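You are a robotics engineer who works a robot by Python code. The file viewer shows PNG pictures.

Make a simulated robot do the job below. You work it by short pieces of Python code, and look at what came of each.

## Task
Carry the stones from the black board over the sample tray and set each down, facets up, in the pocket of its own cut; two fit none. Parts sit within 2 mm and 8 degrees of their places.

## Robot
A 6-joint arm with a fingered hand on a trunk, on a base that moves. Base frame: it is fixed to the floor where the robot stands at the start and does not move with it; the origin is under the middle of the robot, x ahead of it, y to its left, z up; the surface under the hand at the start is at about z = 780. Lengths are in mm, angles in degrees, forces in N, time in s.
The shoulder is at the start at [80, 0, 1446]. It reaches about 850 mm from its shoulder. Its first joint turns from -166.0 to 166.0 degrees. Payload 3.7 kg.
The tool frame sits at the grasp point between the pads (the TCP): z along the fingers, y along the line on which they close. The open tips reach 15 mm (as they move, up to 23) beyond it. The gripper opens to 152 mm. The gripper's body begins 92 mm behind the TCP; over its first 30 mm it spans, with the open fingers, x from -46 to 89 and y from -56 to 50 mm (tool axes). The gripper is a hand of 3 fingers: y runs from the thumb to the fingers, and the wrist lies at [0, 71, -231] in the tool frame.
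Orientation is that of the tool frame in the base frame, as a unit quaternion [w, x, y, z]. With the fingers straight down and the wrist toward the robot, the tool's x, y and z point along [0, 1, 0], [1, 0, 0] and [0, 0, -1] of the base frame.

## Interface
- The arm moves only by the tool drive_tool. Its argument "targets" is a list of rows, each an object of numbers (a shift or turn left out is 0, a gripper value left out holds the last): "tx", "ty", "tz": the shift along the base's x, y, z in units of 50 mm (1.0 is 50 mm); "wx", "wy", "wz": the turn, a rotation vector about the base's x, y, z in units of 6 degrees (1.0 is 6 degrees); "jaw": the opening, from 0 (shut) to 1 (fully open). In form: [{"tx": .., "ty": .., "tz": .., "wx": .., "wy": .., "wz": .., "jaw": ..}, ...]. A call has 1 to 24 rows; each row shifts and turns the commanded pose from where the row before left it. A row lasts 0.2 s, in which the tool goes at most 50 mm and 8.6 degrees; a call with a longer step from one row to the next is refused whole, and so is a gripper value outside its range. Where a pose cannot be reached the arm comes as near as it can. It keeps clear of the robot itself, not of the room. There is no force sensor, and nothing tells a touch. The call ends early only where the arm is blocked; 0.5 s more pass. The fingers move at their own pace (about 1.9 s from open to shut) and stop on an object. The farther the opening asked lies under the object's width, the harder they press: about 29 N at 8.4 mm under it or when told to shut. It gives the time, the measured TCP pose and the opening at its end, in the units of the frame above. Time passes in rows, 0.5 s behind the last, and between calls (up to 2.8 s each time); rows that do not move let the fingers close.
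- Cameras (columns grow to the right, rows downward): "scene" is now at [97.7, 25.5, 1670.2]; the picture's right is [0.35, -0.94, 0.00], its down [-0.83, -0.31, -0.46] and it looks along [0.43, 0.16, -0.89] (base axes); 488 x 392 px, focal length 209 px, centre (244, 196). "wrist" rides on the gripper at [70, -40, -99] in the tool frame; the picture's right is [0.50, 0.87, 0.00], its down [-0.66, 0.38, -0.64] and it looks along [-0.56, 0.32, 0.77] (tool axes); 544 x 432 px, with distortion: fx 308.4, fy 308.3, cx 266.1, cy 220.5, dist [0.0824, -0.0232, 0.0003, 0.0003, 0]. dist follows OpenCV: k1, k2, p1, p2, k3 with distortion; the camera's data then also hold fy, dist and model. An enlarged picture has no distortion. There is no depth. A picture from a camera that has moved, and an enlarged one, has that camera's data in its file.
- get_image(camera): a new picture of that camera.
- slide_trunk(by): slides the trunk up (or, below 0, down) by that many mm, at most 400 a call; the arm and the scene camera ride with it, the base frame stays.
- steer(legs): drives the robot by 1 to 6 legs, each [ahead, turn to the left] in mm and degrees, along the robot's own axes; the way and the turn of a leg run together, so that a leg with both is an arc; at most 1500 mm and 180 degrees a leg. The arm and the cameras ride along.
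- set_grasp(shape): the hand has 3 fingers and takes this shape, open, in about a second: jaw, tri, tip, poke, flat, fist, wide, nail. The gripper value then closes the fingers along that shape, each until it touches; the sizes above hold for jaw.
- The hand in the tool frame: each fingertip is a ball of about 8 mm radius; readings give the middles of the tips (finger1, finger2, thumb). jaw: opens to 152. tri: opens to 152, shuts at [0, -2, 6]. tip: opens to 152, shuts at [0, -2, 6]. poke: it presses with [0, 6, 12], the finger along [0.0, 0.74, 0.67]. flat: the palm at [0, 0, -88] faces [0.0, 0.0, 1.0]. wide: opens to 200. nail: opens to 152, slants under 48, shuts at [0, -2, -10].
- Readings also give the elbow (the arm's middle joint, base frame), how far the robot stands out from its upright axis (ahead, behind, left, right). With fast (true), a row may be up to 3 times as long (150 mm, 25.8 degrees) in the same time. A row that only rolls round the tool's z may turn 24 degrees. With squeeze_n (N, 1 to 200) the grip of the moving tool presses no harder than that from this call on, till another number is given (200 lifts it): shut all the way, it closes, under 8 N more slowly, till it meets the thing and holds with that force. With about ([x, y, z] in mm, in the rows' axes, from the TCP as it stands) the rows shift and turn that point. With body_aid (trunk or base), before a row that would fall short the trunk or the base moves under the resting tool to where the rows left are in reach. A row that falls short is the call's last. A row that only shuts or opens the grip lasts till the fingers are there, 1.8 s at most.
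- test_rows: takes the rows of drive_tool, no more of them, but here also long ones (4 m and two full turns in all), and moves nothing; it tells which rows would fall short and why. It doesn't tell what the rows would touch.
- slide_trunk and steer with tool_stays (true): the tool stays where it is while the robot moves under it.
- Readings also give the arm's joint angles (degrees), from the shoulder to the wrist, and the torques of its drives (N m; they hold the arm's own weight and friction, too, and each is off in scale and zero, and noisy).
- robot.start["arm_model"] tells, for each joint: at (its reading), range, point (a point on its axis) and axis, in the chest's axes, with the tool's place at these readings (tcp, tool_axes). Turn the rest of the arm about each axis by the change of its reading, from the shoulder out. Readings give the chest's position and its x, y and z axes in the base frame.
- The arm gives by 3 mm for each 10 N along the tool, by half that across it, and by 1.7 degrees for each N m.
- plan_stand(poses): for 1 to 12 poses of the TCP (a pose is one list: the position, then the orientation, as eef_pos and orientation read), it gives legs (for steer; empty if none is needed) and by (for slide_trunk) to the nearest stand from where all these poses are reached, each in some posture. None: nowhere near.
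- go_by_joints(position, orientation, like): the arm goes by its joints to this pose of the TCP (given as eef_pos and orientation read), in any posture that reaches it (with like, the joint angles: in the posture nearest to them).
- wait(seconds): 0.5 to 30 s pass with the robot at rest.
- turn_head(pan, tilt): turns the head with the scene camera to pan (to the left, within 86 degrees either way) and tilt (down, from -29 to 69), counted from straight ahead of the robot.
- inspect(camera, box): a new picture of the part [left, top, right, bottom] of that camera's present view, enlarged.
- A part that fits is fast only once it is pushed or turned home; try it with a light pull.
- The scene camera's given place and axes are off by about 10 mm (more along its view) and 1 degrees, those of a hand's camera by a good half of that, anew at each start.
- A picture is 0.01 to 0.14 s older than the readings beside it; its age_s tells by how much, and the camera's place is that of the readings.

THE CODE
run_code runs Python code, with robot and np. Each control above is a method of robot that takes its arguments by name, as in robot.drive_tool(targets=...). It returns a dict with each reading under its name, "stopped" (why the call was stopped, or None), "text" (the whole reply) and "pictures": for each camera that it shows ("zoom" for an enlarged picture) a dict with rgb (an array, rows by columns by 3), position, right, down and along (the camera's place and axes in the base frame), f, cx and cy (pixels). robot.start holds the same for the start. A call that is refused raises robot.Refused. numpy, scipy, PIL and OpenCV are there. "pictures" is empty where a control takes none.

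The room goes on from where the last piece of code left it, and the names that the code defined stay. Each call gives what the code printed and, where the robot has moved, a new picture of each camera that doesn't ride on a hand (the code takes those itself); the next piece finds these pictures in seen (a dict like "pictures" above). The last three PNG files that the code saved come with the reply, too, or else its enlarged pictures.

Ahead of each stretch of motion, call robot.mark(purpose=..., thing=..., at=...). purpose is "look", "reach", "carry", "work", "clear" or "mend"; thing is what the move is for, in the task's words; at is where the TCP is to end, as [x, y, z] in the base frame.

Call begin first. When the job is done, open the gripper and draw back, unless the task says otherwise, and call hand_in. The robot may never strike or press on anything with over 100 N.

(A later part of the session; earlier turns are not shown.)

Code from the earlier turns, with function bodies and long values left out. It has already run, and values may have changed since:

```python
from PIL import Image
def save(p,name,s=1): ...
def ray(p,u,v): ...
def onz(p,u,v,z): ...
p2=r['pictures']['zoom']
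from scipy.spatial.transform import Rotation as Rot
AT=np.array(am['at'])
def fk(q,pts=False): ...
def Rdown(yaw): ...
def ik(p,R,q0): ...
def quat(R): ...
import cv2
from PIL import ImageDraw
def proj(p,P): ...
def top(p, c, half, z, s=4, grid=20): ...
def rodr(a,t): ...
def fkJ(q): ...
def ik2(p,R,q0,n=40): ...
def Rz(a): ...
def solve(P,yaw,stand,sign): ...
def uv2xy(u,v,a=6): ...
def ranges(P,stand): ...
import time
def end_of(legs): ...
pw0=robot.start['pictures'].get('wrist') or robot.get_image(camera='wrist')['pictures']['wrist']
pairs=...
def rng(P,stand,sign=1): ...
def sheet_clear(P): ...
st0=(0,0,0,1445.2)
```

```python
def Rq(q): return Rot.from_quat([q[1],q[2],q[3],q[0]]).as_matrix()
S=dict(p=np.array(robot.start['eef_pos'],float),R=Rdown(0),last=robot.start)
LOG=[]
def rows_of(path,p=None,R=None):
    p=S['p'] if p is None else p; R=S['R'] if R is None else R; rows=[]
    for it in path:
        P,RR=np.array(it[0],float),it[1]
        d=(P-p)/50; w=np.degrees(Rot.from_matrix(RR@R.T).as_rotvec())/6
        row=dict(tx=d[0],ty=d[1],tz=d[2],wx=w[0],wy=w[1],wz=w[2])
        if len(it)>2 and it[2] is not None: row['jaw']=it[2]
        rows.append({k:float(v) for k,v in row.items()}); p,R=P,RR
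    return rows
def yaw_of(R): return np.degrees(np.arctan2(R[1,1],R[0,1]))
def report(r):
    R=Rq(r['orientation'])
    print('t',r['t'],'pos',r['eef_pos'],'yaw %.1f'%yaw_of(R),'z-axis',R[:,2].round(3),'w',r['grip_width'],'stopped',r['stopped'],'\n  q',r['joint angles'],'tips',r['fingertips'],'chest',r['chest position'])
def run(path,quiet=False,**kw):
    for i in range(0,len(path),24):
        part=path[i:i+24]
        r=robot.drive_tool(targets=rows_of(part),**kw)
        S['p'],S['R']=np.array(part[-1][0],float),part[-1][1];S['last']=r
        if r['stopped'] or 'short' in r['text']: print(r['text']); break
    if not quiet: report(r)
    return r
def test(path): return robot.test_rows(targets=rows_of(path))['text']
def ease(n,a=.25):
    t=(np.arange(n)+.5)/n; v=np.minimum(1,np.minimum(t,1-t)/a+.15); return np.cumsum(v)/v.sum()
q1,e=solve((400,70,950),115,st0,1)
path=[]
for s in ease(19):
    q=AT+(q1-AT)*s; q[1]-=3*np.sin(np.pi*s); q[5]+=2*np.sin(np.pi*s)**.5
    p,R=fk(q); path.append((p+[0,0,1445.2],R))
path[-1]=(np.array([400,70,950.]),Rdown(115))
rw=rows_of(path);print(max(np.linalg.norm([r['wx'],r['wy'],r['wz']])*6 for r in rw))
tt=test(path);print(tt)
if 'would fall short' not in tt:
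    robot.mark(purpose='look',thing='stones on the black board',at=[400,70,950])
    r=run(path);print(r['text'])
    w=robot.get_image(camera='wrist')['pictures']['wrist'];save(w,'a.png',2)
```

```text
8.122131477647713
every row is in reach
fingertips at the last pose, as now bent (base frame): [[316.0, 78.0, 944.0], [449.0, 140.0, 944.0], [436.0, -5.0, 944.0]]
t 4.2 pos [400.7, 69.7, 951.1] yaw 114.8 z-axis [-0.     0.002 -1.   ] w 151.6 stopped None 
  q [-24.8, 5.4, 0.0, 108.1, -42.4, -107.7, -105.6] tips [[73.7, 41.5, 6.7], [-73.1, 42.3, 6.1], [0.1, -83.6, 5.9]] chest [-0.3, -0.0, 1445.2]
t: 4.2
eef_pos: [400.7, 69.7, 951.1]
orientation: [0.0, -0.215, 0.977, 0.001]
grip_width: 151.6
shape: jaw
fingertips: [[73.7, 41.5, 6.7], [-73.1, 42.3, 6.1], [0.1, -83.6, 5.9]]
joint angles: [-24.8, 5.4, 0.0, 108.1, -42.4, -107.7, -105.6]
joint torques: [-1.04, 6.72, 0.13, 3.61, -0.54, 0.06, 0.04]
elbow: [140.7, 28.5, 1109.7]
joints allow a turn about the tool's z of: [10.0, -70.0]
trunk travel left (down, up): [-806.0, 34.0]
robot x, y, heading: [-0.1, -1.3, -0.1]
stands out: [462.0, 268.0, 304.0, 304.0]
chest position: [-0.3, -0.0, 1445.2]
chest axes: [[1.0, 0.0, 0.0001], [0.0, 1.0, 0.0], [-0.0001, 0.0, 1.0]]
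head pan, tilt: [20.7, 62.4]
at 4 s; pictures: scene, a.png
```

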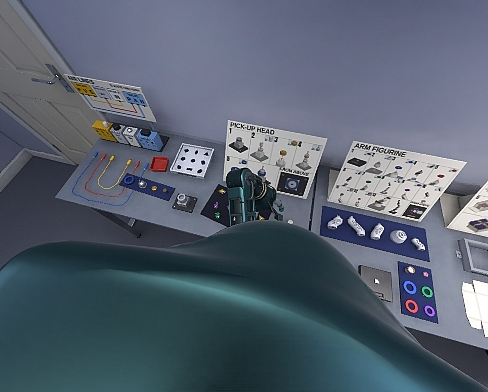

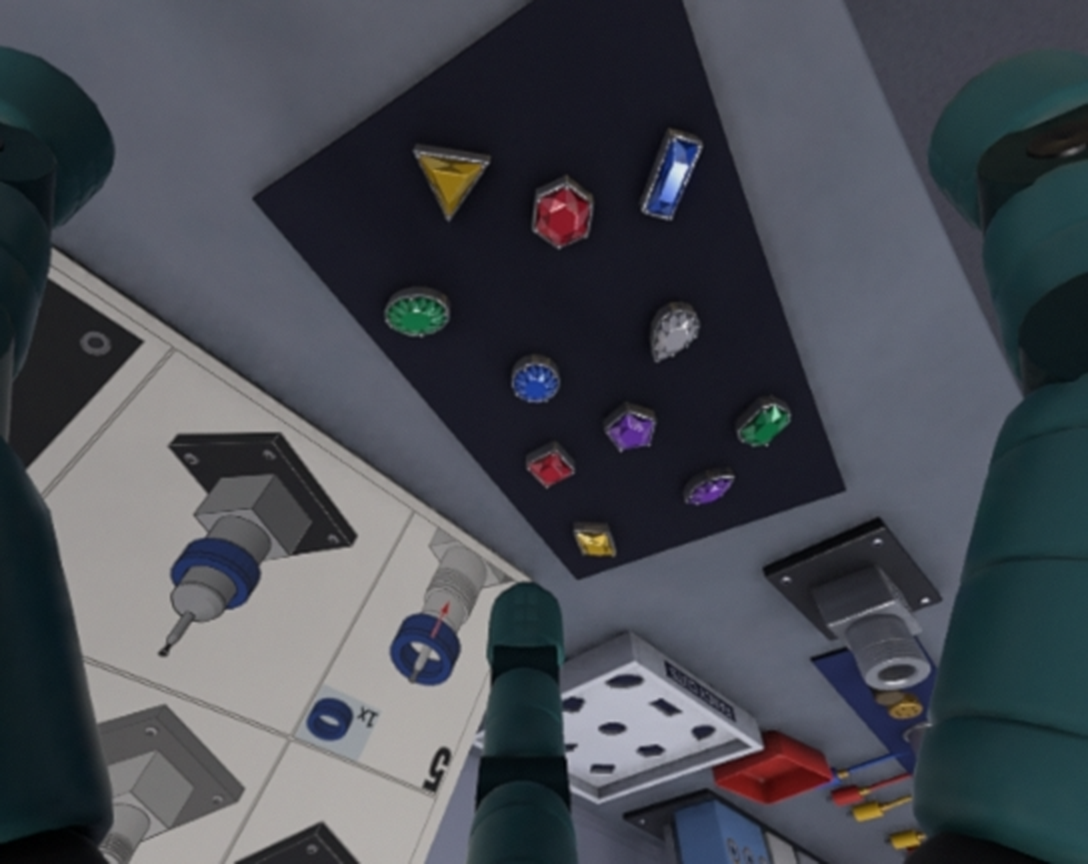

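```python
import pickle
DB=[]
def wpic():
    w=robot.get_image(camera='wrist')['pictures']['wrist']; return w
def zoom(w,u,v,z=6,cam='wrist',tag=None):
    H,W=w['rgb'].shape[:2]; hw,hh=W/z/2,H/z/2
    u=np.clip(u,hw,W-hw);v=np.clip(v,hh,H-hh)
    p=robot.inspect(camera=cam,box=[float(u-hw),float(v-hh),float(u+hw),float(v+hh)])['pictures']['zoom']
    p=dict(p);p['cam']=cam;p['tag']=tag;p['t']=S['last']['t'];p['tcp']=np.array(S['last']['eef_pos']);p['Rt']=Rq(S['last']['orientation']);p['tips']=np.array(S['last']['fingertips'])
    DB.append(p);return p
def sheet(ims,name,cols=3,s=1):
    ims=[i if isinstance(i,Image.Image) else Image.fromarray(np.asarray(i['rgb']).astype(np.uint8)) for i in ims]
    W=max(i.width for i in ims);H=max(i.height for i in ims);rows=-(-len(ims)//cols)
    o=Image.new('RGB',(W*cols,H*rows))
    for k,i in enumerate(ims): o.paste(i,((k%cols)*W,(k//cols)*H))
    if s!=1:o=o.resize((int(o.width*s),int(o.height*s)),Image.LANCZOS)
    o.save(name)
W1=w
px=dict(tri=(451,178),hex=(563,213),bag=(672,175),oval=(417,312),pear=(675,330),round=(535,379),pent=(631,427),emer=(764,422),sq=(550,465),marq=(709,488),loz=(594,540))
V1={k:zoom(w,u/2,v/2,tag=k) for k,(u,v) in px.items()}
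for k,(u,v) in px.items(): print(k,onz(w,u/2,v/2,790).round(1))
print({k:v for k,v in V1['tri'].items() if k!='rgb'})
sheet([V1[k] for k in ['tri','hex','bag','oval','pear','round']],'a.png');sheet([V1[k] for k in ['pent','emer','sq','marq','loz']],'b.png')
top(w,(440,180),170,790,3).save('c.png')
```

```text
tri [427.4  51.  790. ]
hex [398.3  88.1 790. ]
bag [355.1 100.9 790. ]
oval [478.5  87.1 790. ]
pear [385.2 164.6 790. ]
round [455.2 149.1 790. ]
pent [430.9 204.2 790. ]
emer [372.3 241.5 790. ]
sq [481.8 202.  790. ]
marq [416.5 270.  790. ]
loz [495.  270.8 790. ]
{'position': array([ 354.8,    4.2, 1048.8]), 'right': array([-0.8174,  0.576 , -0.    ]), 'down': array([0.4413, 0.6263, 0.6427]), 'along': array([ 0.3702,  0.5255, -0.7661]), 'f': 1875.0, 'cx': 515.7, 'cy': 1003.2, 'age_s': 0.026, 'cam': 'wrist', 'tag': 'tri', 't': 4.2, 'tcp': array([400.7,  69.7, 951.1]), 'Rt': array([[-9.07619747e-01, -4.19793056e-01, -4.29675595e-04],
       [-4.19793056e-01,  9.07617749e-01,  1.95252584e-03],
       [-4.29675595e-04,  1.95252584e-03, -9.99998002e-01]]), 'tips': array([[ 73.7,  41.5,   6.7],
       [-73.1,  42.3,   6.1],
       [  0.1, -83.6,   5.9]])}
at 4 s; pictures: a.png, b.png, c.png
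```

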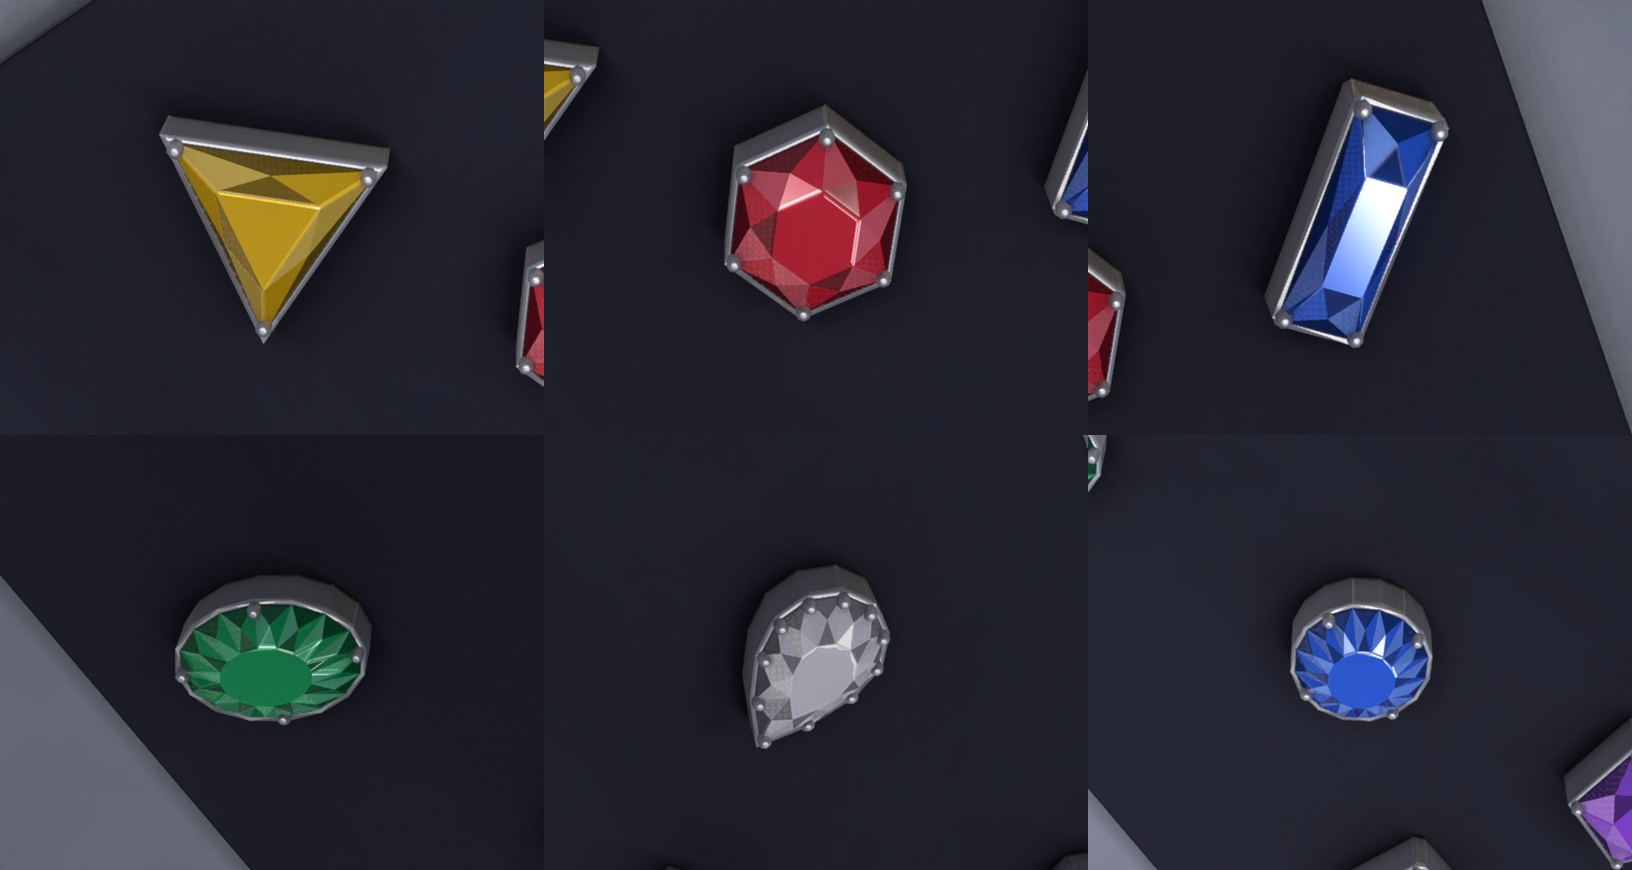

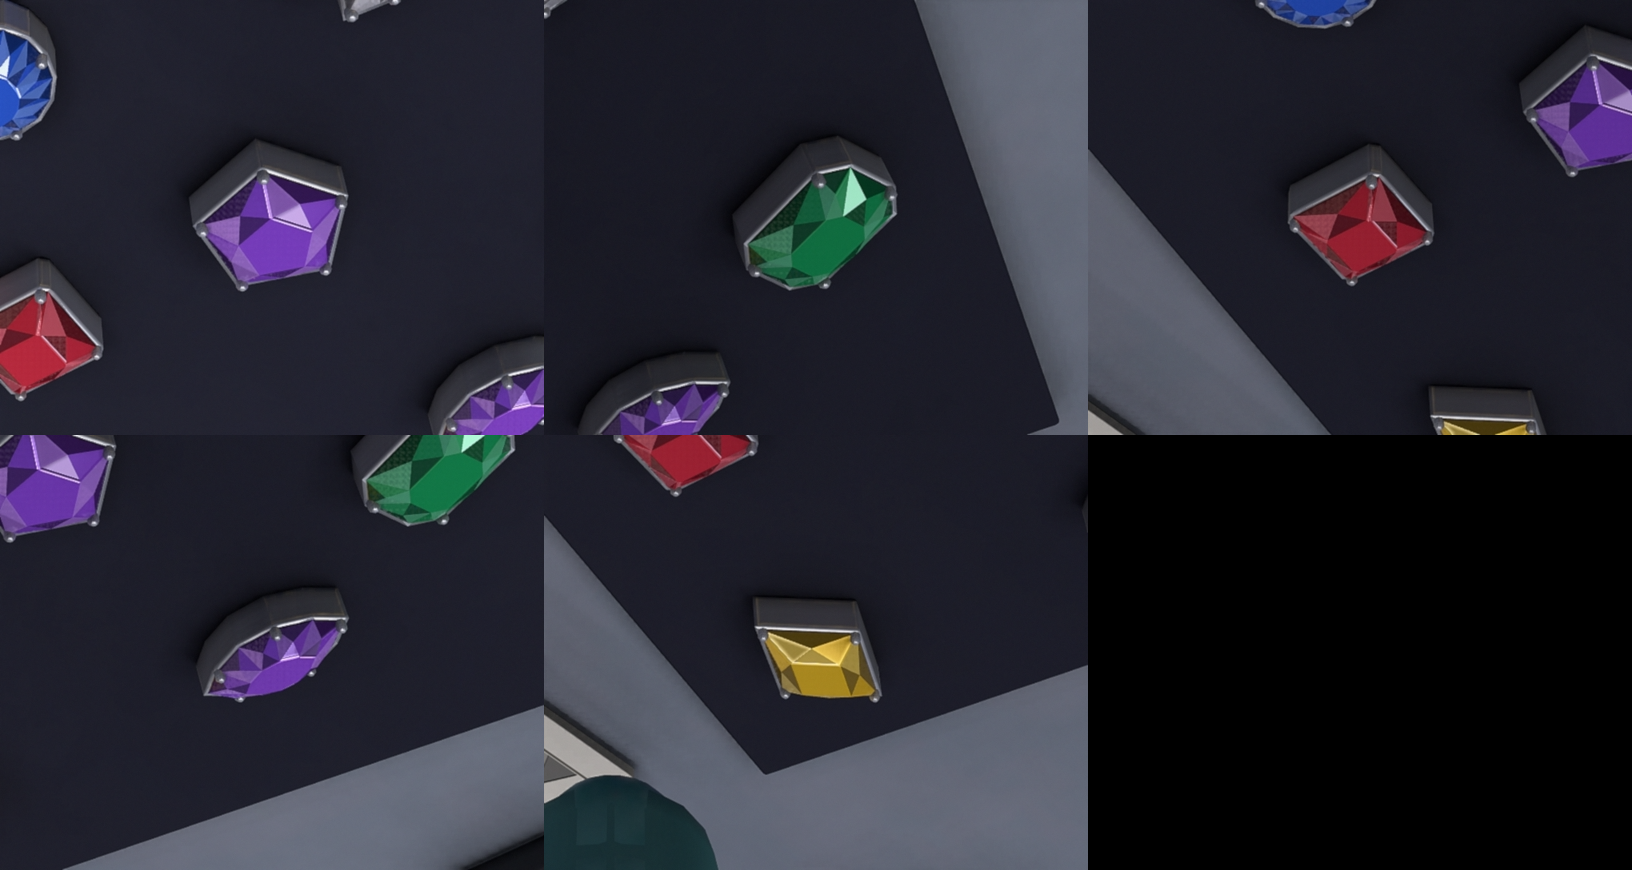

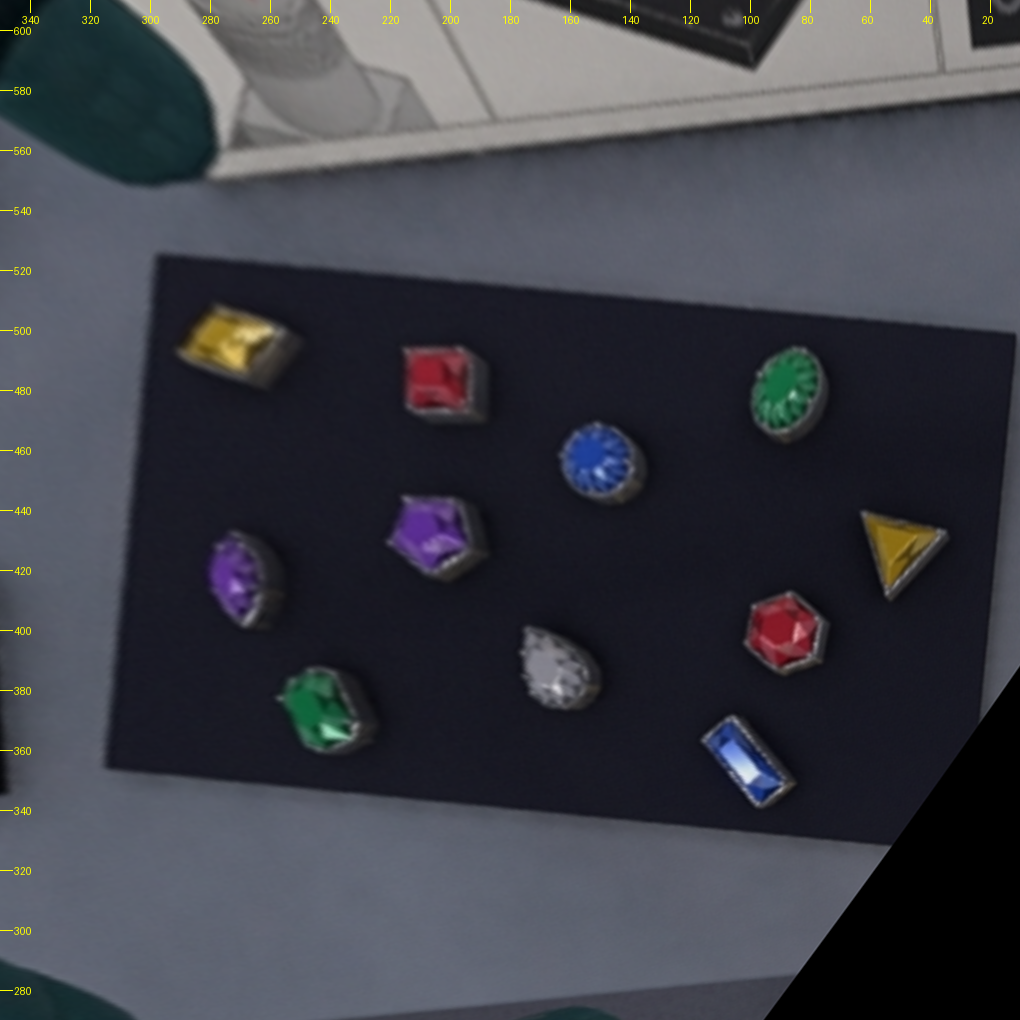

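```python
off=np.array([-19,-23])
ST=dict(tri=((427,50),47),hex=((398,88),-5),bag=((355,101),37),oval=((478,87),-22),pear=((385,165),28),round=((455,149),0),emer=((372,242),22),sq=((482,202),0),marq=((416,270),10))
PK=dict(tri=((689,462),7),hex=((620,564),37),bag=((573,501),97),oval=((580,446),-23),pear=((566,557),52),round=((628,509),0),emer=((635,455),37),sq=((675,572),52),marq=((683,517),7))
PK={k:(np.array(p)+off,a) for k,(p,a) in PK.items()}
SYM=dict(tri=120,hex=60,bag=180,oval=180,pear=360,round=22.5,emer=180,sq=90,marq=180)
GR=dict(tri=(0,120),hex=(30,60),bag=(30,60),oval=(30,60),pear=(30,60),round=(0,22.5),emer=(30,60),sq=(0,30),marq=(30,60))
from functools import lru_cache
def margin(P,yaw,st):
    m=99
    for z in (795,845):
        q,e=solve([P[0],P[1],z],yaw,st,1)
        if e>1: return -e
        m=min(m,q[3]-12,147-q[3],q[5]+115,q[6]+172,(q[1]+30))
    return m
def best(k,st):
    (a,ta),(b,tb)=ST[k],PK[k];res=[]
    picks=[y for y in ta+GR[k][0]+GR[k][1]*np.arange(-10,10) if 10<y<175]
    for y in picks:
        m1=margin(a,y,st)
        if m1<0: continue
        for y2 in y+tb-ta+SYM[k]*np.arange(-8,9):
            if 70<y2<200 and abs(y2-y)<100: res.append((round(min(m1,margin(b,y2,st))),round(y),round(y2)))
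    return max(res) if res else (-99,0,0)
t0=time.time()
for x,y,z in [(150,365,1400),(150,420,1400),(190,400,1410),(190,450,1420),(120,400,1360),(160,270,1370),(200,250,1400),(220,420,1445)]:
    st=(x,y,6,z);print(st,{k:best(k,st) for k in ['tri','bag','oval','pear','emer','sq','marq','hex']})
print(time.time()-t0)
```

```text
(150, 365, 6, 1400) {'tri': (22, 47, 127), 'bag': (22, 67, 127), 'oval': (-99, 0, 0), 'pear': (6, 118, 142), 'emer': (2, 112, 127), 'sq': (26, 90, 142), 'marq': (10, 100, 97), 'hex': (22, 85, 127)}
(150, 420, 6, 1400) {'tri': (28, 47, 127), 'bag': (27, 67, 127), 'oval': (-99, 0, 0), 'pear': (-20, 58, 82), 'emer': (8, 112, 127), 'sq': (30, 90, 142), 'marq': (13, 100, 97), 'hex': (25, 85, 127)}
(190, 400, 6, 1410) {'tri': (29, 47, 127), 'bag': (24, 67, 127), 'oval': (-99, 0, 0), 'pear': (-37, 58, 82), 'emer': (1, 112, 127), 'sq': (22, 90, 142), 'marq': (5, 100, 97), 'hex': (22, 85, 127)}
(190, 450, 6, 1420) {'tri': (36, 47, 127), 'bag': (22, 67, 127), 'oval': (-99, 0, 0), 'pear': (-9, 58, 82), 'emer': (-99, 0, 0), 'sq': (27, 90, 142), 'marq': (10, 100, 97), 'hex': (26, 85, 127)}
(120, 400, 6, 1360) {'tri': (18, 47, 127), 'bag': (20, 67, 127), 'oval': (-99, 0, 0), 'pear': (4, 118, 142), 'emer': (10, 112, 127), 'sq': (25, 90, 142), 'marq': (15, 100, 97), 'hex': (20, 85, 127)}
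(160, 270, 6, 1370) {'tri': (8, 47, 127), 'bag': (10, 67, 127), 'oval': (9, 128, 127), 'pear': (0, 118, 142), 'emer': (-99, 0, 0), 'sq': (15, 120, 172), 'marq': (-4, 100, 97), 'hex': (14, 85, 127)}
(200, 250, 6, 1400) {'tri': (13, 47, 127), 'bag': (3, 67, 127), 'oval': (9, 128, 127), 'pear': (-51, 58, 82), 'emer': (-99, 0, 0), 'sq': (14, 90, 142), 'marq': (-6, 100, 97), 'hex': (6, 85, 127)}
(220, 420, 6, 1445) {'tri': (36, 47, 127), 'bag': (20, 67, 127), 'oval': (-99, 0, 0), 'pear': (-8, 58, 82), 'emer': (-99, 0, 0), 'sq': (22, 60, 112), 'marq': (3, 100, 97), 'hex': (24, 85, 127)}
2.2290380001068115
at 4 s; pictures: none, as the robot has not moved
```

```python
GR['oval']=(0,30);GR['emer']=(0,30)
st=(135,365,6,1375);print({k:best(k,st) for k in ['tri','bag','oval','pear','emer','sq','marq','hex']})
h=66.;p0=-40*np.sinc(h/360)*np.array([np.cos(np.radians(h/2)),np.sin(np.radians(h/2))]);d=np.array([135,365])-p0
h=np.degrees(np.arctan2(d[1],d[0]));legs=[[-40,float(h)],[float(np.linalg.norm(d)),0],[0,float(6-h)]];print(legs)
robot.mark(purpose='reach',thing='stand between the black board and the sample tray',at=[526,477,950])
r=robot.steer(legs=legs);print(r['text'])
def sync(r):
    S['last']=r;S['p']=np.array(r['eef_pos'],float);S['R']=Rq(r['orientation'])
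sync(r)
w=wpic();save(w,'a.png',2)
```

```text
{'tri': (17, 47, 127), 'bag': (19, 67, 127), 'oval': (6, 98, 97), 'pear': (8, 118, 142), 'emer': (10, 82, 97), 'sq': (25, 90, 142), 'marq': (12, 100, 97), 'hex': (20, 85, 127)}
[[-40, 66.6177495290512], [420.1005617361009, 0], [0, -60.617749529051196]]
t: 12.5
eef_pos: [526.4, 478.7, 950.8]
orientation: [0.0, -0.266, 0.964, 0.001]
grip_width: 151.6
shape: jaw
fingertips: [[73.7, 41.5, 6.7], [-73.1, 42.3, 6.1], [0.1, -83.6, 5.9]]
joint angles: [-24.8, 5.3, 0.0, 108.1, -42.4, -107.8, -105.6]
joint torques: [-0.79, 7.01, 0.02, 3.85, -0.63, 0.12, 0.0]
elbow: [271.4, 407.7, 1109.4]
trunk travel left (down, up): [-806.0, 34.0]
robot x, y, heading: [137.3, 364.2, 5.8]
stands out: [462.0, 268.0, 304.0, 304.0]
chest position: [133.9, 365.2, 1445.7]
chest axes: [[0.9944, 0.1053, 0.0], [-0.1053, 0.9944, -0.0002], [0.0, 0.0002, 1.0]]
head pan, tilt: [20.7, 62.4]
at 13 s; pictures: scene, a.png
```

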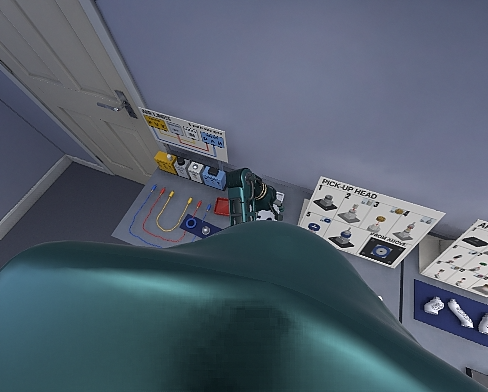

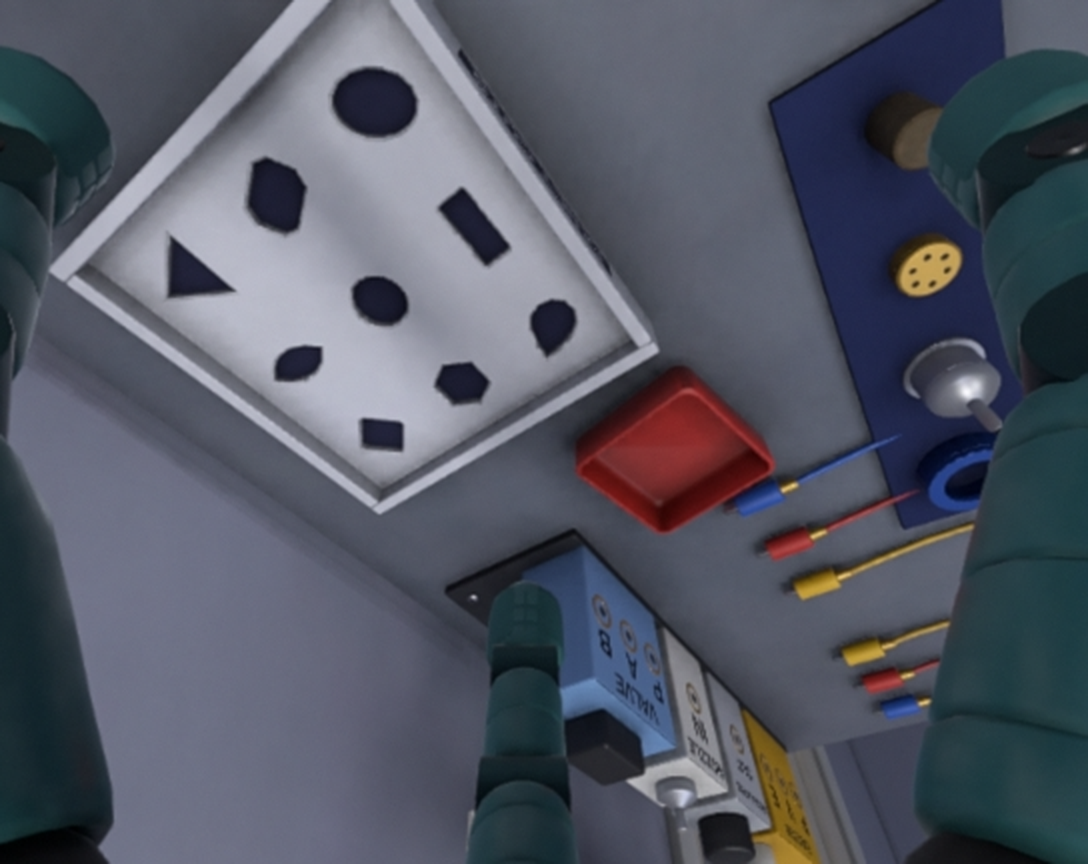

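```python
W2=w
ppx=dict(oval=(374,102),emer=(275,196),tri=(192,272),bag=(475,227),round=(380,300),marq=(298,363),pear=(553,324),hex=(462,382),sq=(382,434))
V2={k:zoom(w,u/2,v/2,tag='P'+k) for k,(u,v) in ppx.items()}
P2={k:onz(w,u/2,v/2,792) for k,(u,v) in ppx.items()}
for k in P2: print(k,P2[k].round(1))
print('back edge',[onz(w,u/2,v/2,780).round() for u,v in [(40,340),(470,625)]])
sheet(list(V2.values()),'a.png')
robot.mark(purpose='reach',thing='working height over the sample tray',at=[526,479,881])
r=robot.slide_trunk(by=-70);sync(r);report(r)
w=wpic();W3=w;save(w,'b.png',2)
V3={}
for k in P2:
    u,v=proj(w,P2[k]); print(k,round(u),round(v))
    if 5<u<539 and 5<v<427: V3[k]=zoom(w,u,v,z=5,tag='P'+k)
sheet(list(V3.values()),'c.png')
```

```text
oval [563.  426.5 792. ]
emer [618.9 434.  792. ]
tri [673.4 441.  792. ]
bag [555.3 482.5 792. ]
round [610.9 489.8 792. ]
marq [666.7 497.5 792. ]
pear [547.9 538.6 792. ]
hex [603.3 545.3 792. ]
sq [659.3 552.9 792. ]
back edge [array([773., 434., 780.]), array([725., 741., 780.])]
t 13.9 pos [527.7, 478.7, 880.8] yaw 120.9 z-axis [-0.001  0.002 -1.   ] w 151.6 stopped None 
  q [-24.8, 5.4, 0.0, 108.2, -42.4, -107.8, -105.6] tips [[73.7, 41.5, 6.7], [-73.1, 42.3, 6.1], [0.1, -83.6, 5.9]] chest [135.5, 366.4, 1376.2]
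oval 165 78
emer 104 134
tri 55 178
bag 232 152
round 174 193
marq 125 228
pear 280 206
hex 225 237
sq 177 265
at 14 s; pictures: scene, a.png, b.png, c.png
```

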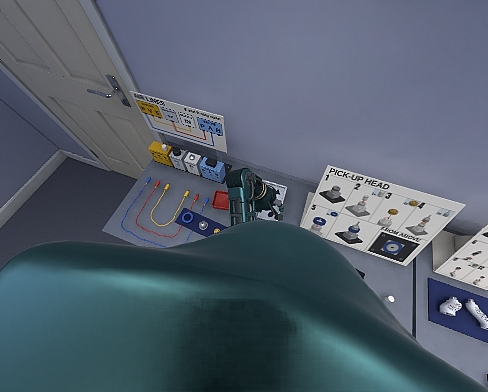

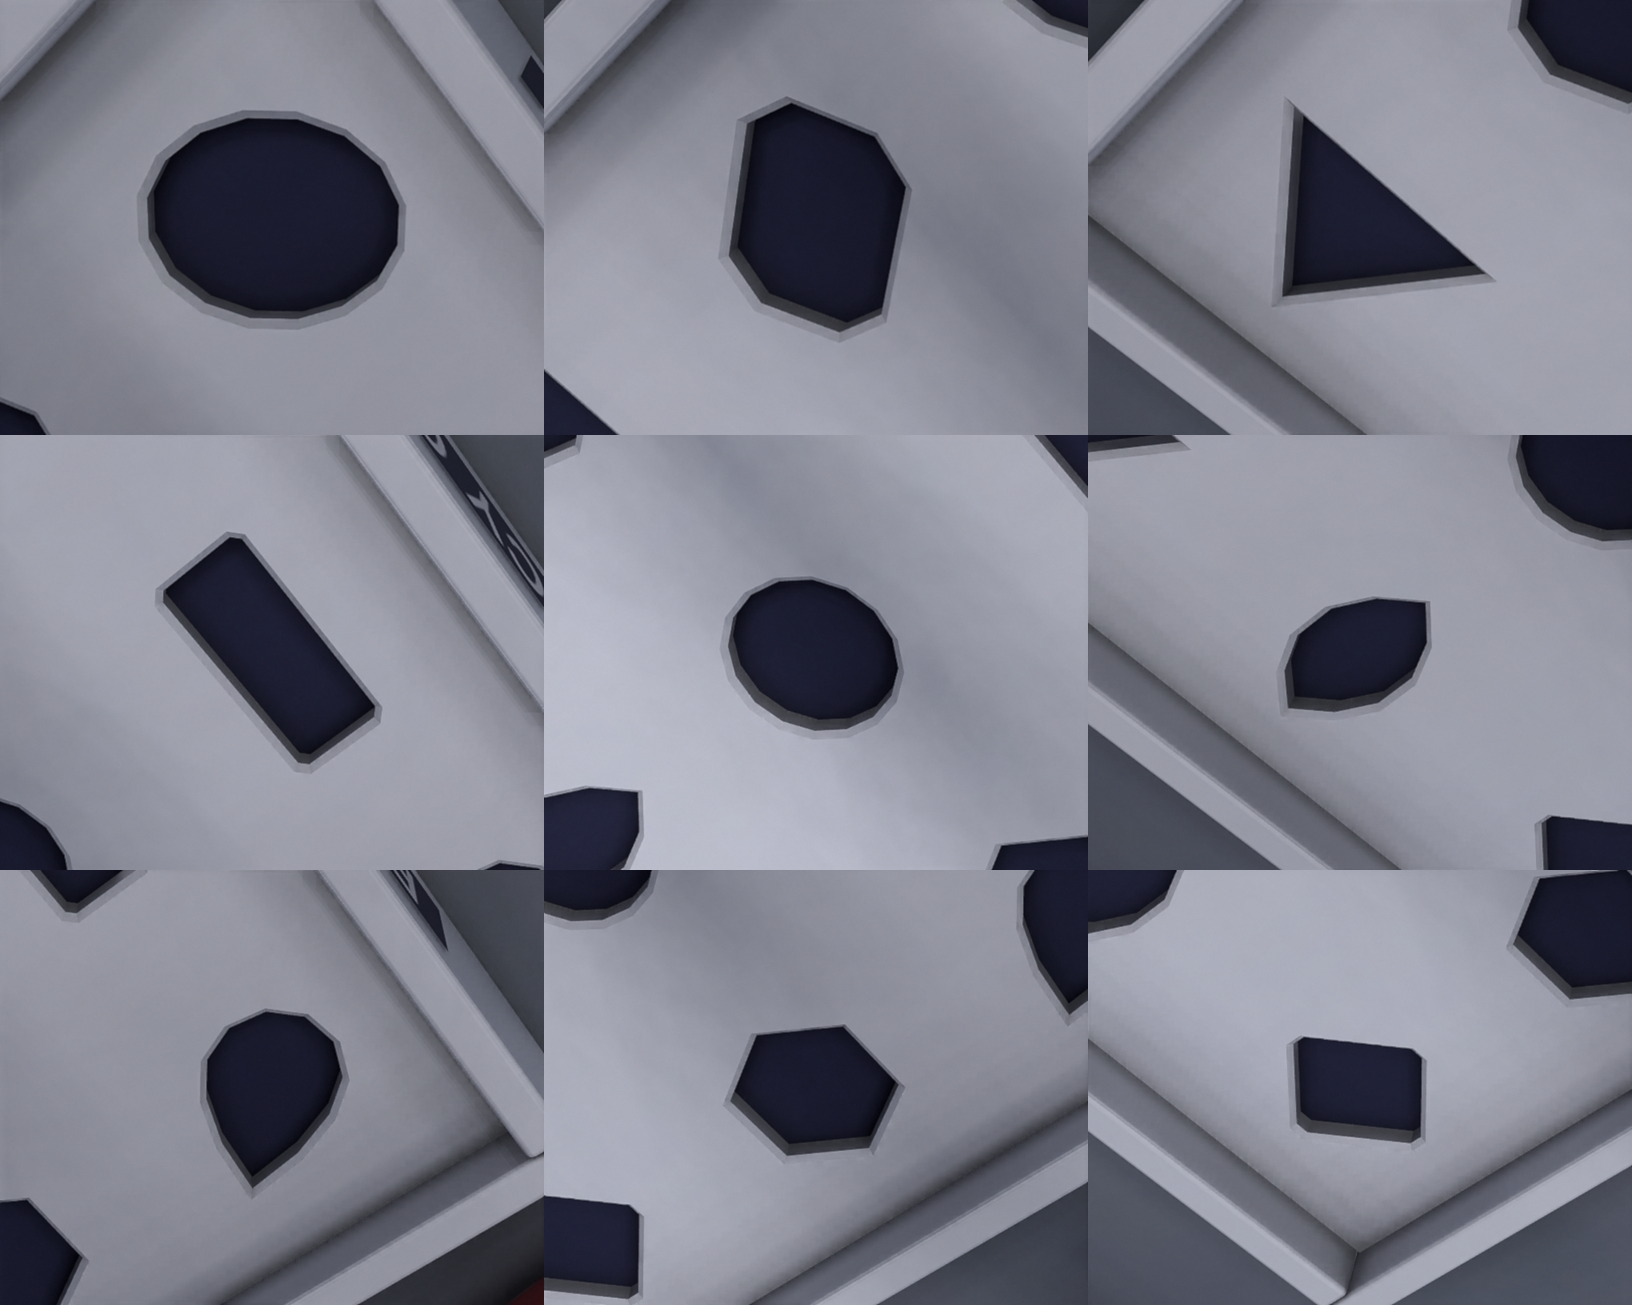

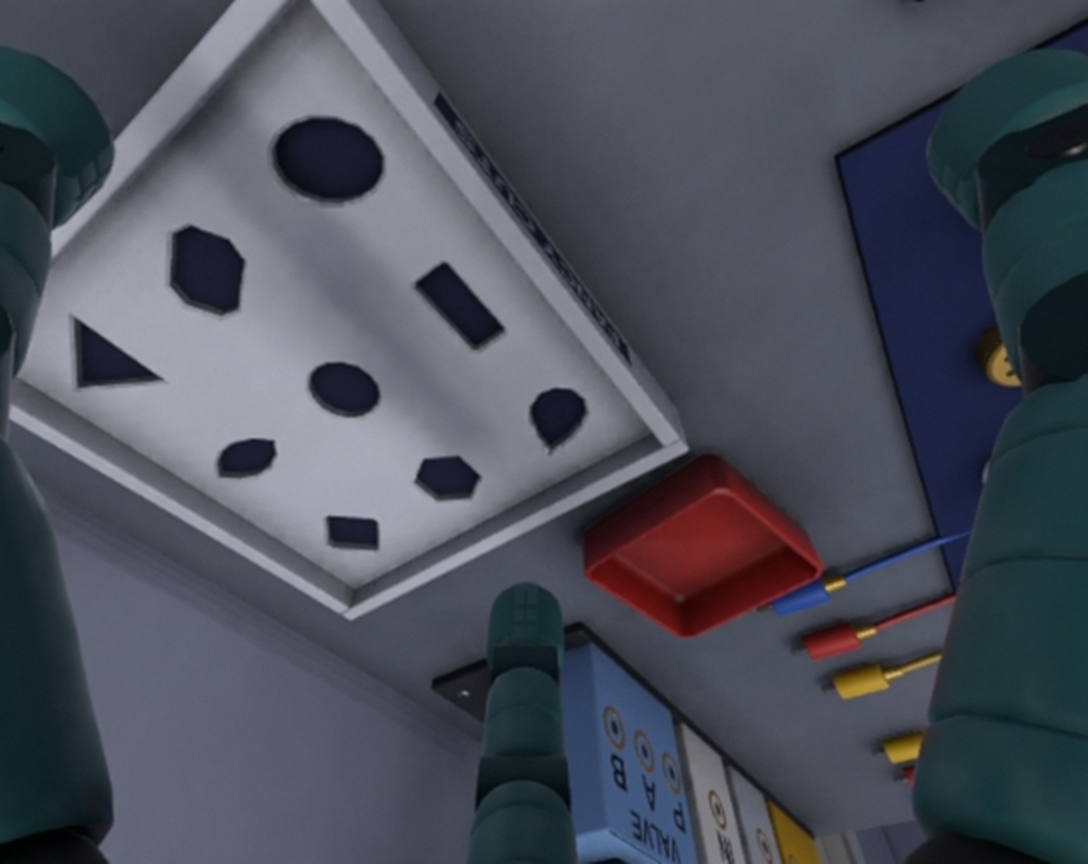

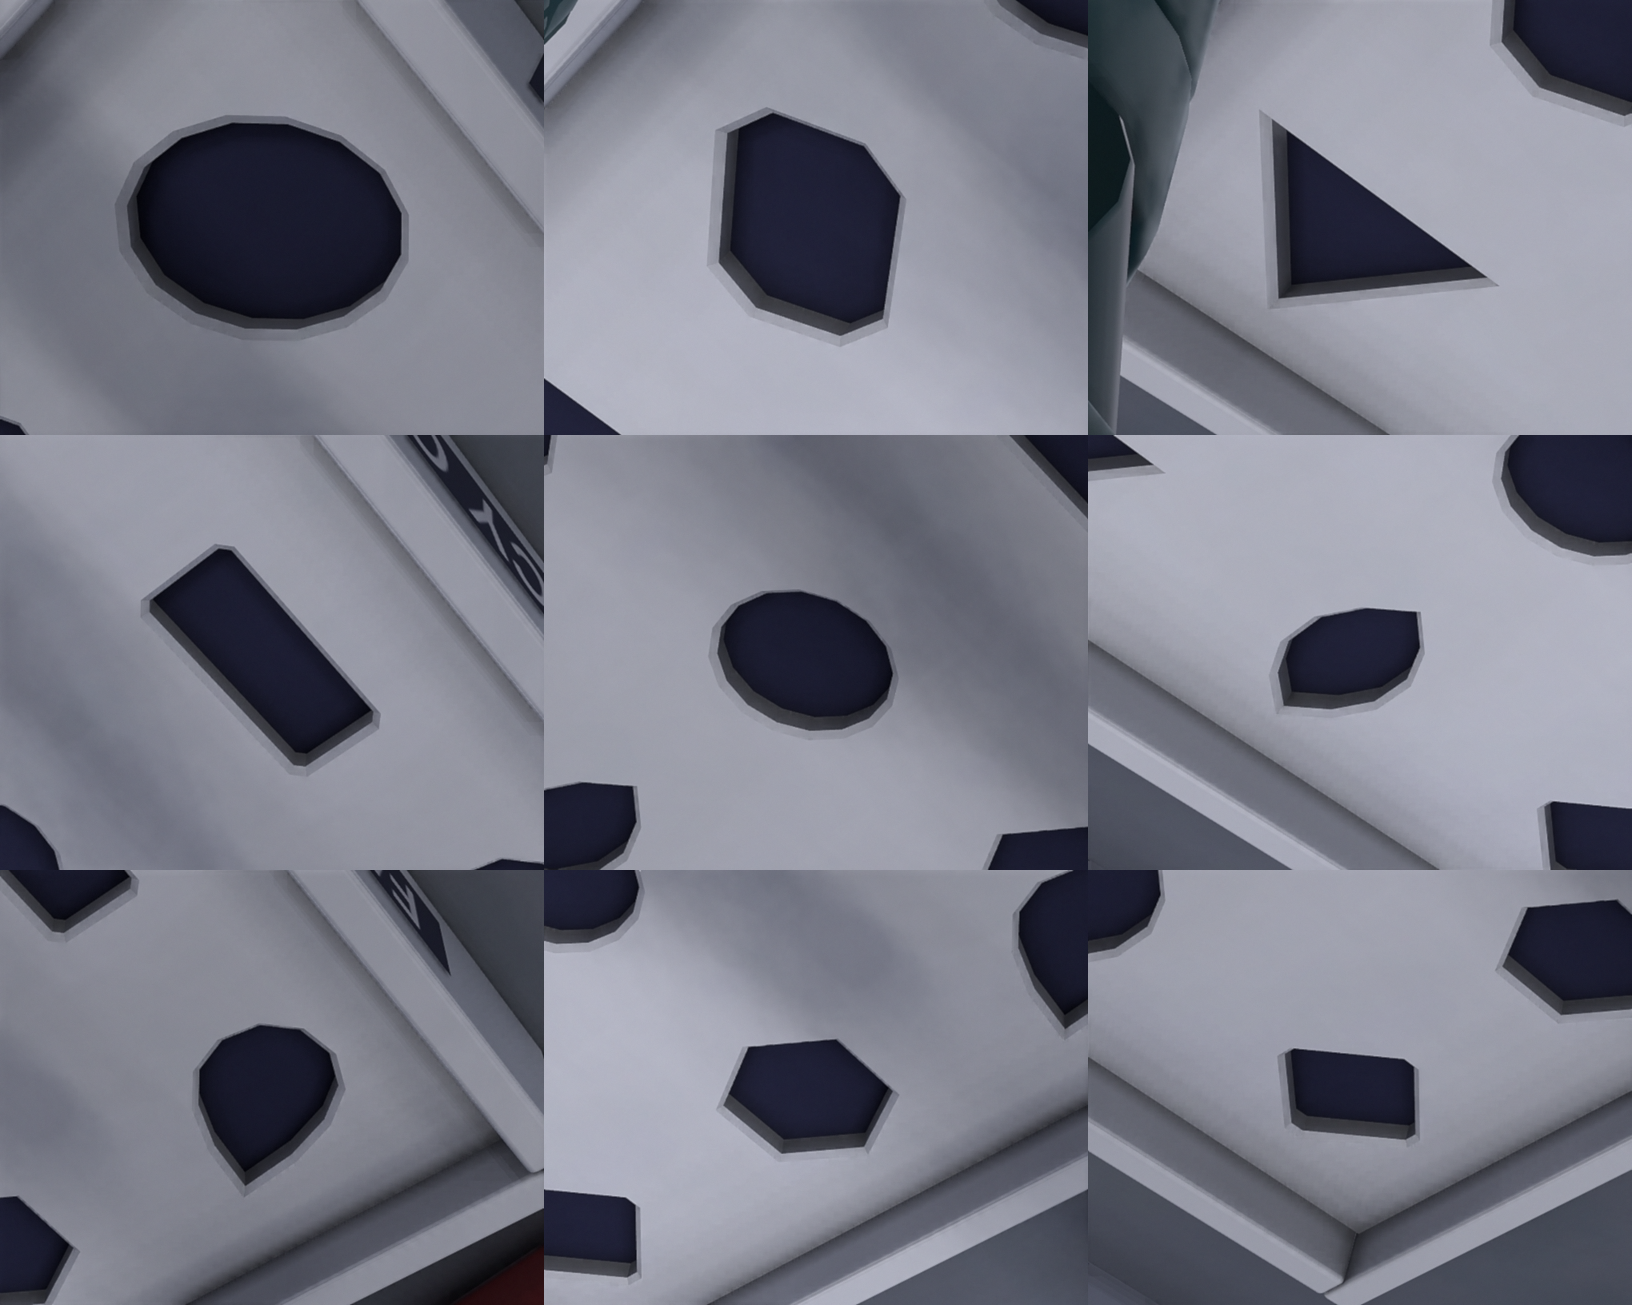

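```python
def toolcam(p):
    Rt,t=p['Rt'],p['tcp'];q=dict(p)
    q['position']=Rt.T@(np.array(p['position'])-t)
    for k in('right','down','along'): q[k]=Rt.T@np.array(p[k])
    return q
def sph(p,c,r,n=60):
    d=np.array(c)-p['position'];L=np.linalg.norm(d);d=d/L
    a=np.cross(d,[0,0,1.]);a/=np.linalg.norm(a);b=np.cross(d,a)
    t=np.linspace(0,2*np.pi,n);rr=r*np.sqrt(1-r*r/L/L)
    return proj(p,c-d*r*r/L+rr*(np.cos(t)[:,None]*a+np.sin(t)[:,None]*b))
def draw(p,polys,s=1,cols=None,gain=1):
    a=np.asarray(p['rgb']).astype(float)
    if gain!=1: a=255*(a/255)**(1/gain)
    im=Image.fromarray(a.astype(np.uint8)).resize((int(a.shape[1]*s),int(a.shape[0]*s)),Image.BICUBIC);d=ImageDraw.Draw(im)
    for i,P in enumerate(polys):
        P=(np.asarray(P))*s
        d.line([tuple(x) for x in np.vstack([P,P[:1]])],fill=(cols[i] if cols else (255,255,0)),width=1)
    return im
T3=[zoom(w,500,80,3,tag='f1'),zoom(w,30,80,3,tag='th'),zoom(w,262,320,5,tag='f2')]
ims=[]
for p in T3:
    q=toolcam(p);print(q['position'].round(2),q['right'].round(4),q['down'].round(4),q['along'].round(4),p['f'],p['cx'],p['cy'],p['rgb'].shape)
    ims.append(draw(p,[sph(q,c,8) for c in p['tips']],1,gain=1.6))
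sheet(ims,'a.png',3)
for p in (V1['tri'],V2['tri']):
    q=toolcam(p);print(q['position'].round(2),q['right'].round(4),q['down'].round(4),q['along'].round(4))
for i in range(3):
    p=zoom(w,262,320,5);print(p['position'],p['along'])
```

```text
[ 70.78 -40.2  -98.82] [ 4.999e-01  8.660e-01 -2.000e-04] [-0.6627  0.3825 -0.6438] [-0.5574  0.322   0.7652] 960.3 -284.9 638.4 (435, 544, 3)
[ 70.78 -40.2  -98.82] [ 4.999e-01  8.660e-01 -2.000e-04] [-0.6627  0.3825 -0.6438] [-0.5574  0.322   0.7652] 960.3 795.4 639.1 (435, 544, 3)
[ 70.78 -40.2  -98.82] [ 4.999e-01  8.660e-01 -2.000e-04] [-0.6627  0.3825 -0.6438] [-0.5574  0.322   0.7652] 1549.8 292.5 -276.2 (435, 544, 3)
[ 69.11 -39.99 -97.81] [0.5001 0.8659 0.0015] [-0.6637  0.3844 -0.6417] [-0.5563  0.32    0.767 ]
[ 70.92 -40.82 -98.42] [ 5.008e-01  8.655e-01 -6.000e-04] [-0.6631  0.3831 -0.643 ] [-0.5563  0.3225  0.7659]
[487.6 407.7 979.5] [ 0.313   0.5638 -0.7643]
[487.6 407.7 979.5] [ 0.313   0.5638 -0.7643]
[487.6 407.7 979.5] [ 0.313   0.5638 -0.7643]
at 14 s; pictures: a.png
```

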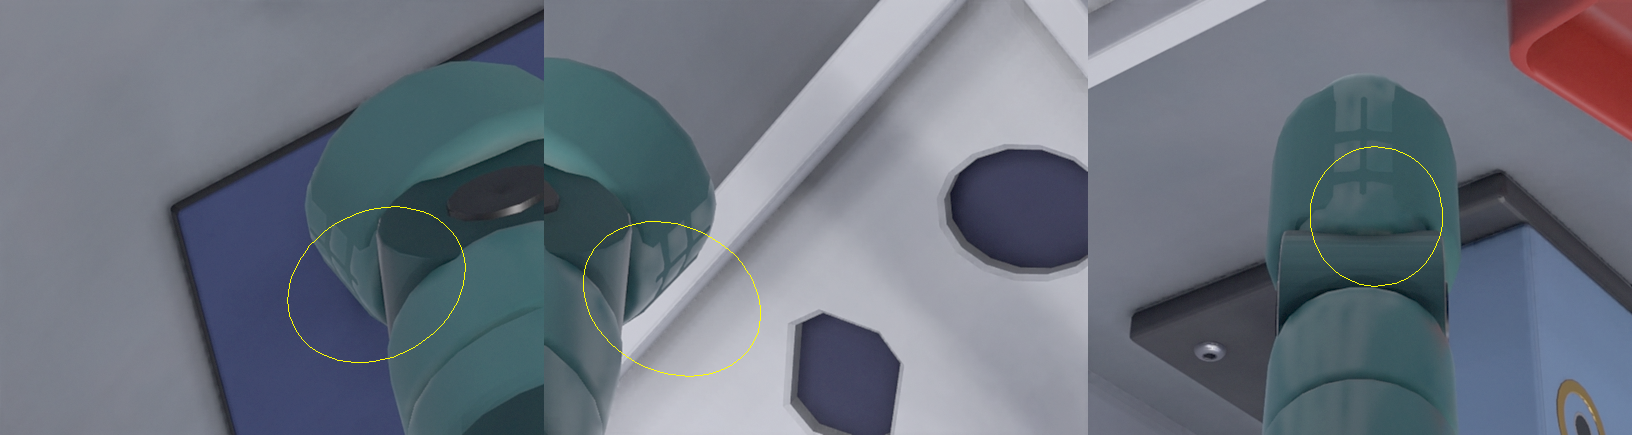

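```python
sc=robot.get_image(camera='scene')['pictures']['scene']
p=zoom(sc,257,200,6,cam='scene')
tipsW=S['last']['eef_pos']+np.array(S['last']['fingertips'])@Rq(S['last']['orientation']).T
draw(p,[sph(p,c,8) for c in tipsW],2,gain=1.6).save('a.png')
p=zoom(w,272,216,1.0);q=toolcam(p)
draw(p,[sph(q,c,8) for c in p['tips']],2,gain=1.6).save('b.png')
```

```text
at 14 s; pictures: a.png, b.png
```

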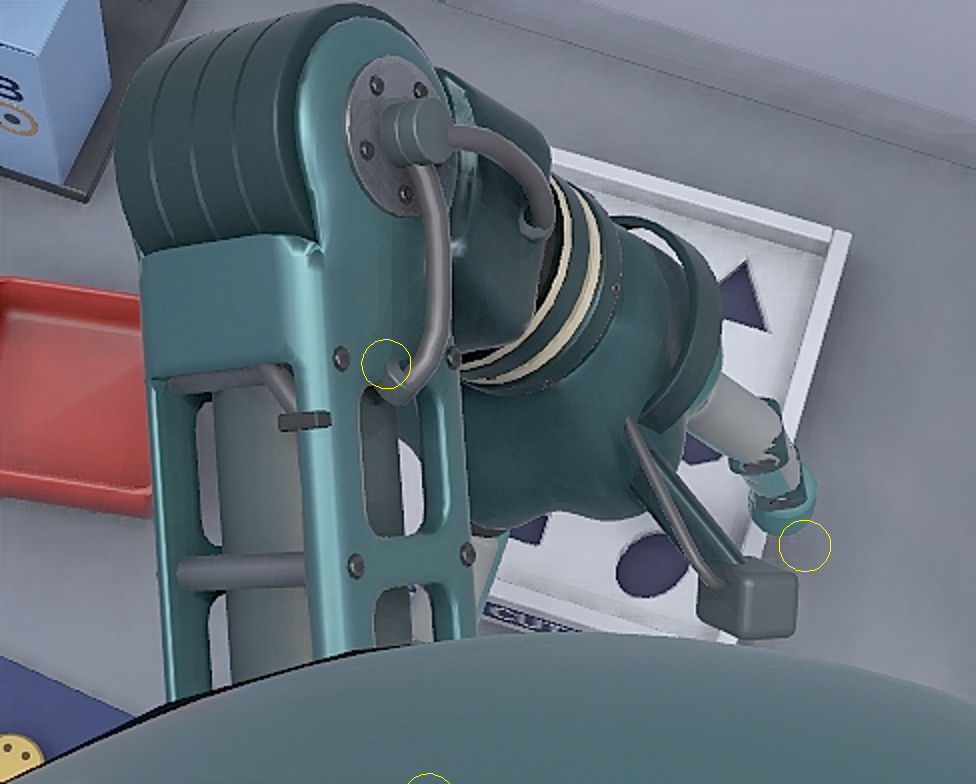

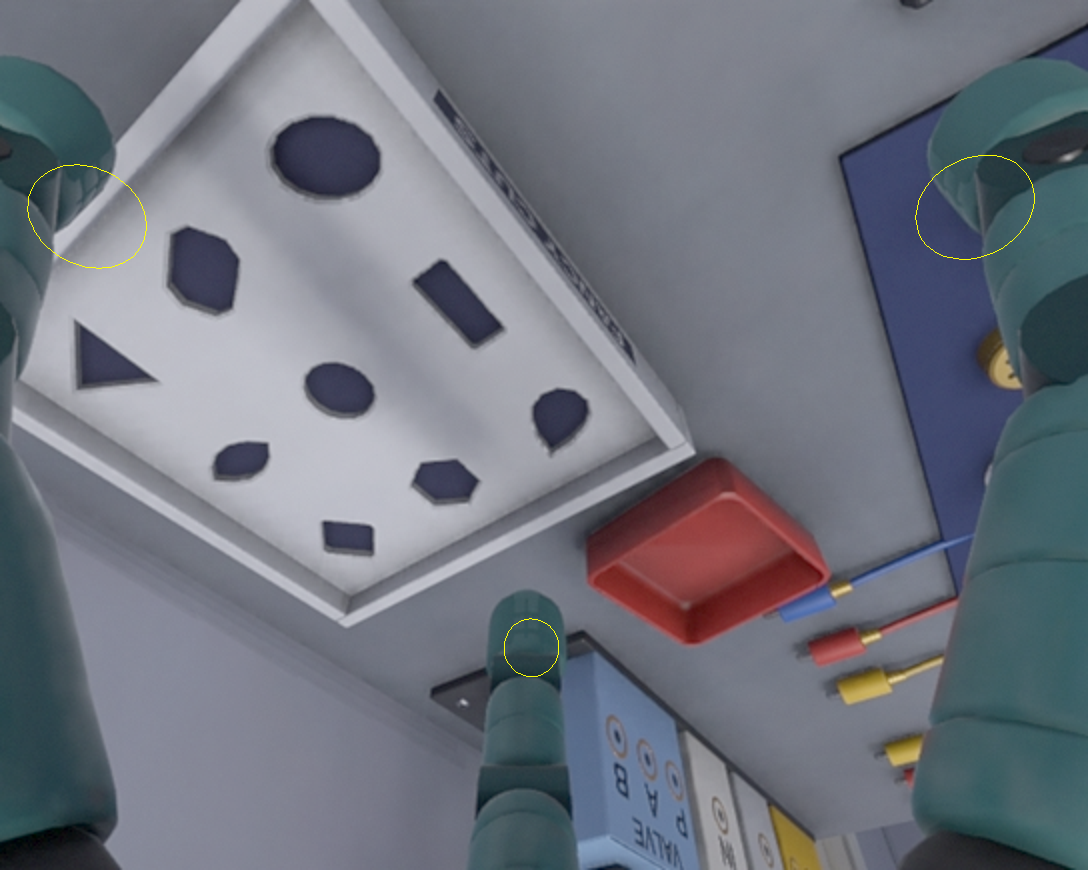

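```python
try:
    from skimage import measure; print('skimage ok')
except Exception as e: print(e)
from scipy import ndimage as ndi
def pocket_contour(p,thr=None,at=None):
    g=np.asarray(p['rgb']).astype(np.float32).mean(2)
    G=cv2.resize(cv2.GaussianBlur(g,(0,0),.7),None,fx=3,fy=3,interpolation=cv2.INTER_CUBIC)
    if thr is None: thr=.60*np.percentile(g,60)
    m=(G<thr).astype(np.uint8)
    cs,_=cv2.findContours(m,cv2.RETR_EXTERNAL,cv2.CHAIN_APPROX_NONE)
    c0=(G.shape[1]/2,G.shape[0]/2) if at is None else (at[0]*3.,at[1]*3.)
    c=max(cs,key=lambda c:cv2.pointPolygonTest(c,(float(c0[0]),float(c0[1])),True))
    return (c[::4,0,:]+.5)/3
def bp(p,uv,z):
    uv=np.asarray(uv,float)
    d=np.outer((uv[:,0]-p['cx'])/p['f'],p['right'])+np.outer((uv[:,1]-p['cy'])/p['f'],p['down'])+p['along']
    o=np.array(p['position']);return o+d*((z-o[2])/d[:,2])[:,None]
def moments(P):
    x,y=P[:,0],P[:,1];x2,y2=np.roll(x,-1),np.roll(y,-1);c=x*y2-x2*y;A=c.sum()/2
    return np.array([((x+x2)*c).sum(),((y+y2)*c).sum()])/(6*A),abs(A)
C2={k:pocket_contour(p) for k,p in V2.items()};C3={k:pocket_contour(p) for k,p in V3.items()}
for k in V2:
    a,A=moments(bp(V2[k],C2[k],792));b,B=moments(bp(V3[k],C3[k],792));print(k,a.round(2),b.round(2),round(A),round(B))
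im=Image.new('RGB',(1500,1500),'white');d=ImageDraw.Draw(im)
for i,k in enumerate(V2):
    for V,C,col in((V2,C2,'red'),(V3,C3,'blue')):
        P=bp(V[k],C[k],792);c,_=moments(P);Q=(P[:,:2]-c)@Rz(PK[k][1])[:2,:2]
        d.line([(250+500*(i%3)+12*x,250+500*(i//3)-12*y) for x,y in Q],fill=col)
    d.text((20+500*(i%3),20+500*(i//3)),k,fill='black')
im.save('a.png')
```

```text
No module named 'skimage'
oval [563.21 427.16] [564.52 427.46] 538 540
emer [618.99 434.63] [620.44 434.81] 529 528
tri [674.81 442.07] [676.49 442.21] 433 430
bag [555.67 483.03] [557.04 483.49] 443 444
round [611.41 490.45] [612.94 490.82] 492 492
marq [667.23 497.87] [668.89 498.14] 385 386
pear [548.55 539.37] [549.99 539.99] 455 457
hex [603.91 546.23] [605.48 546.76] 532 527
sq [659.65 553.61] [661.45 554.11] 482 478
at 14 s; pictures: a.png
```

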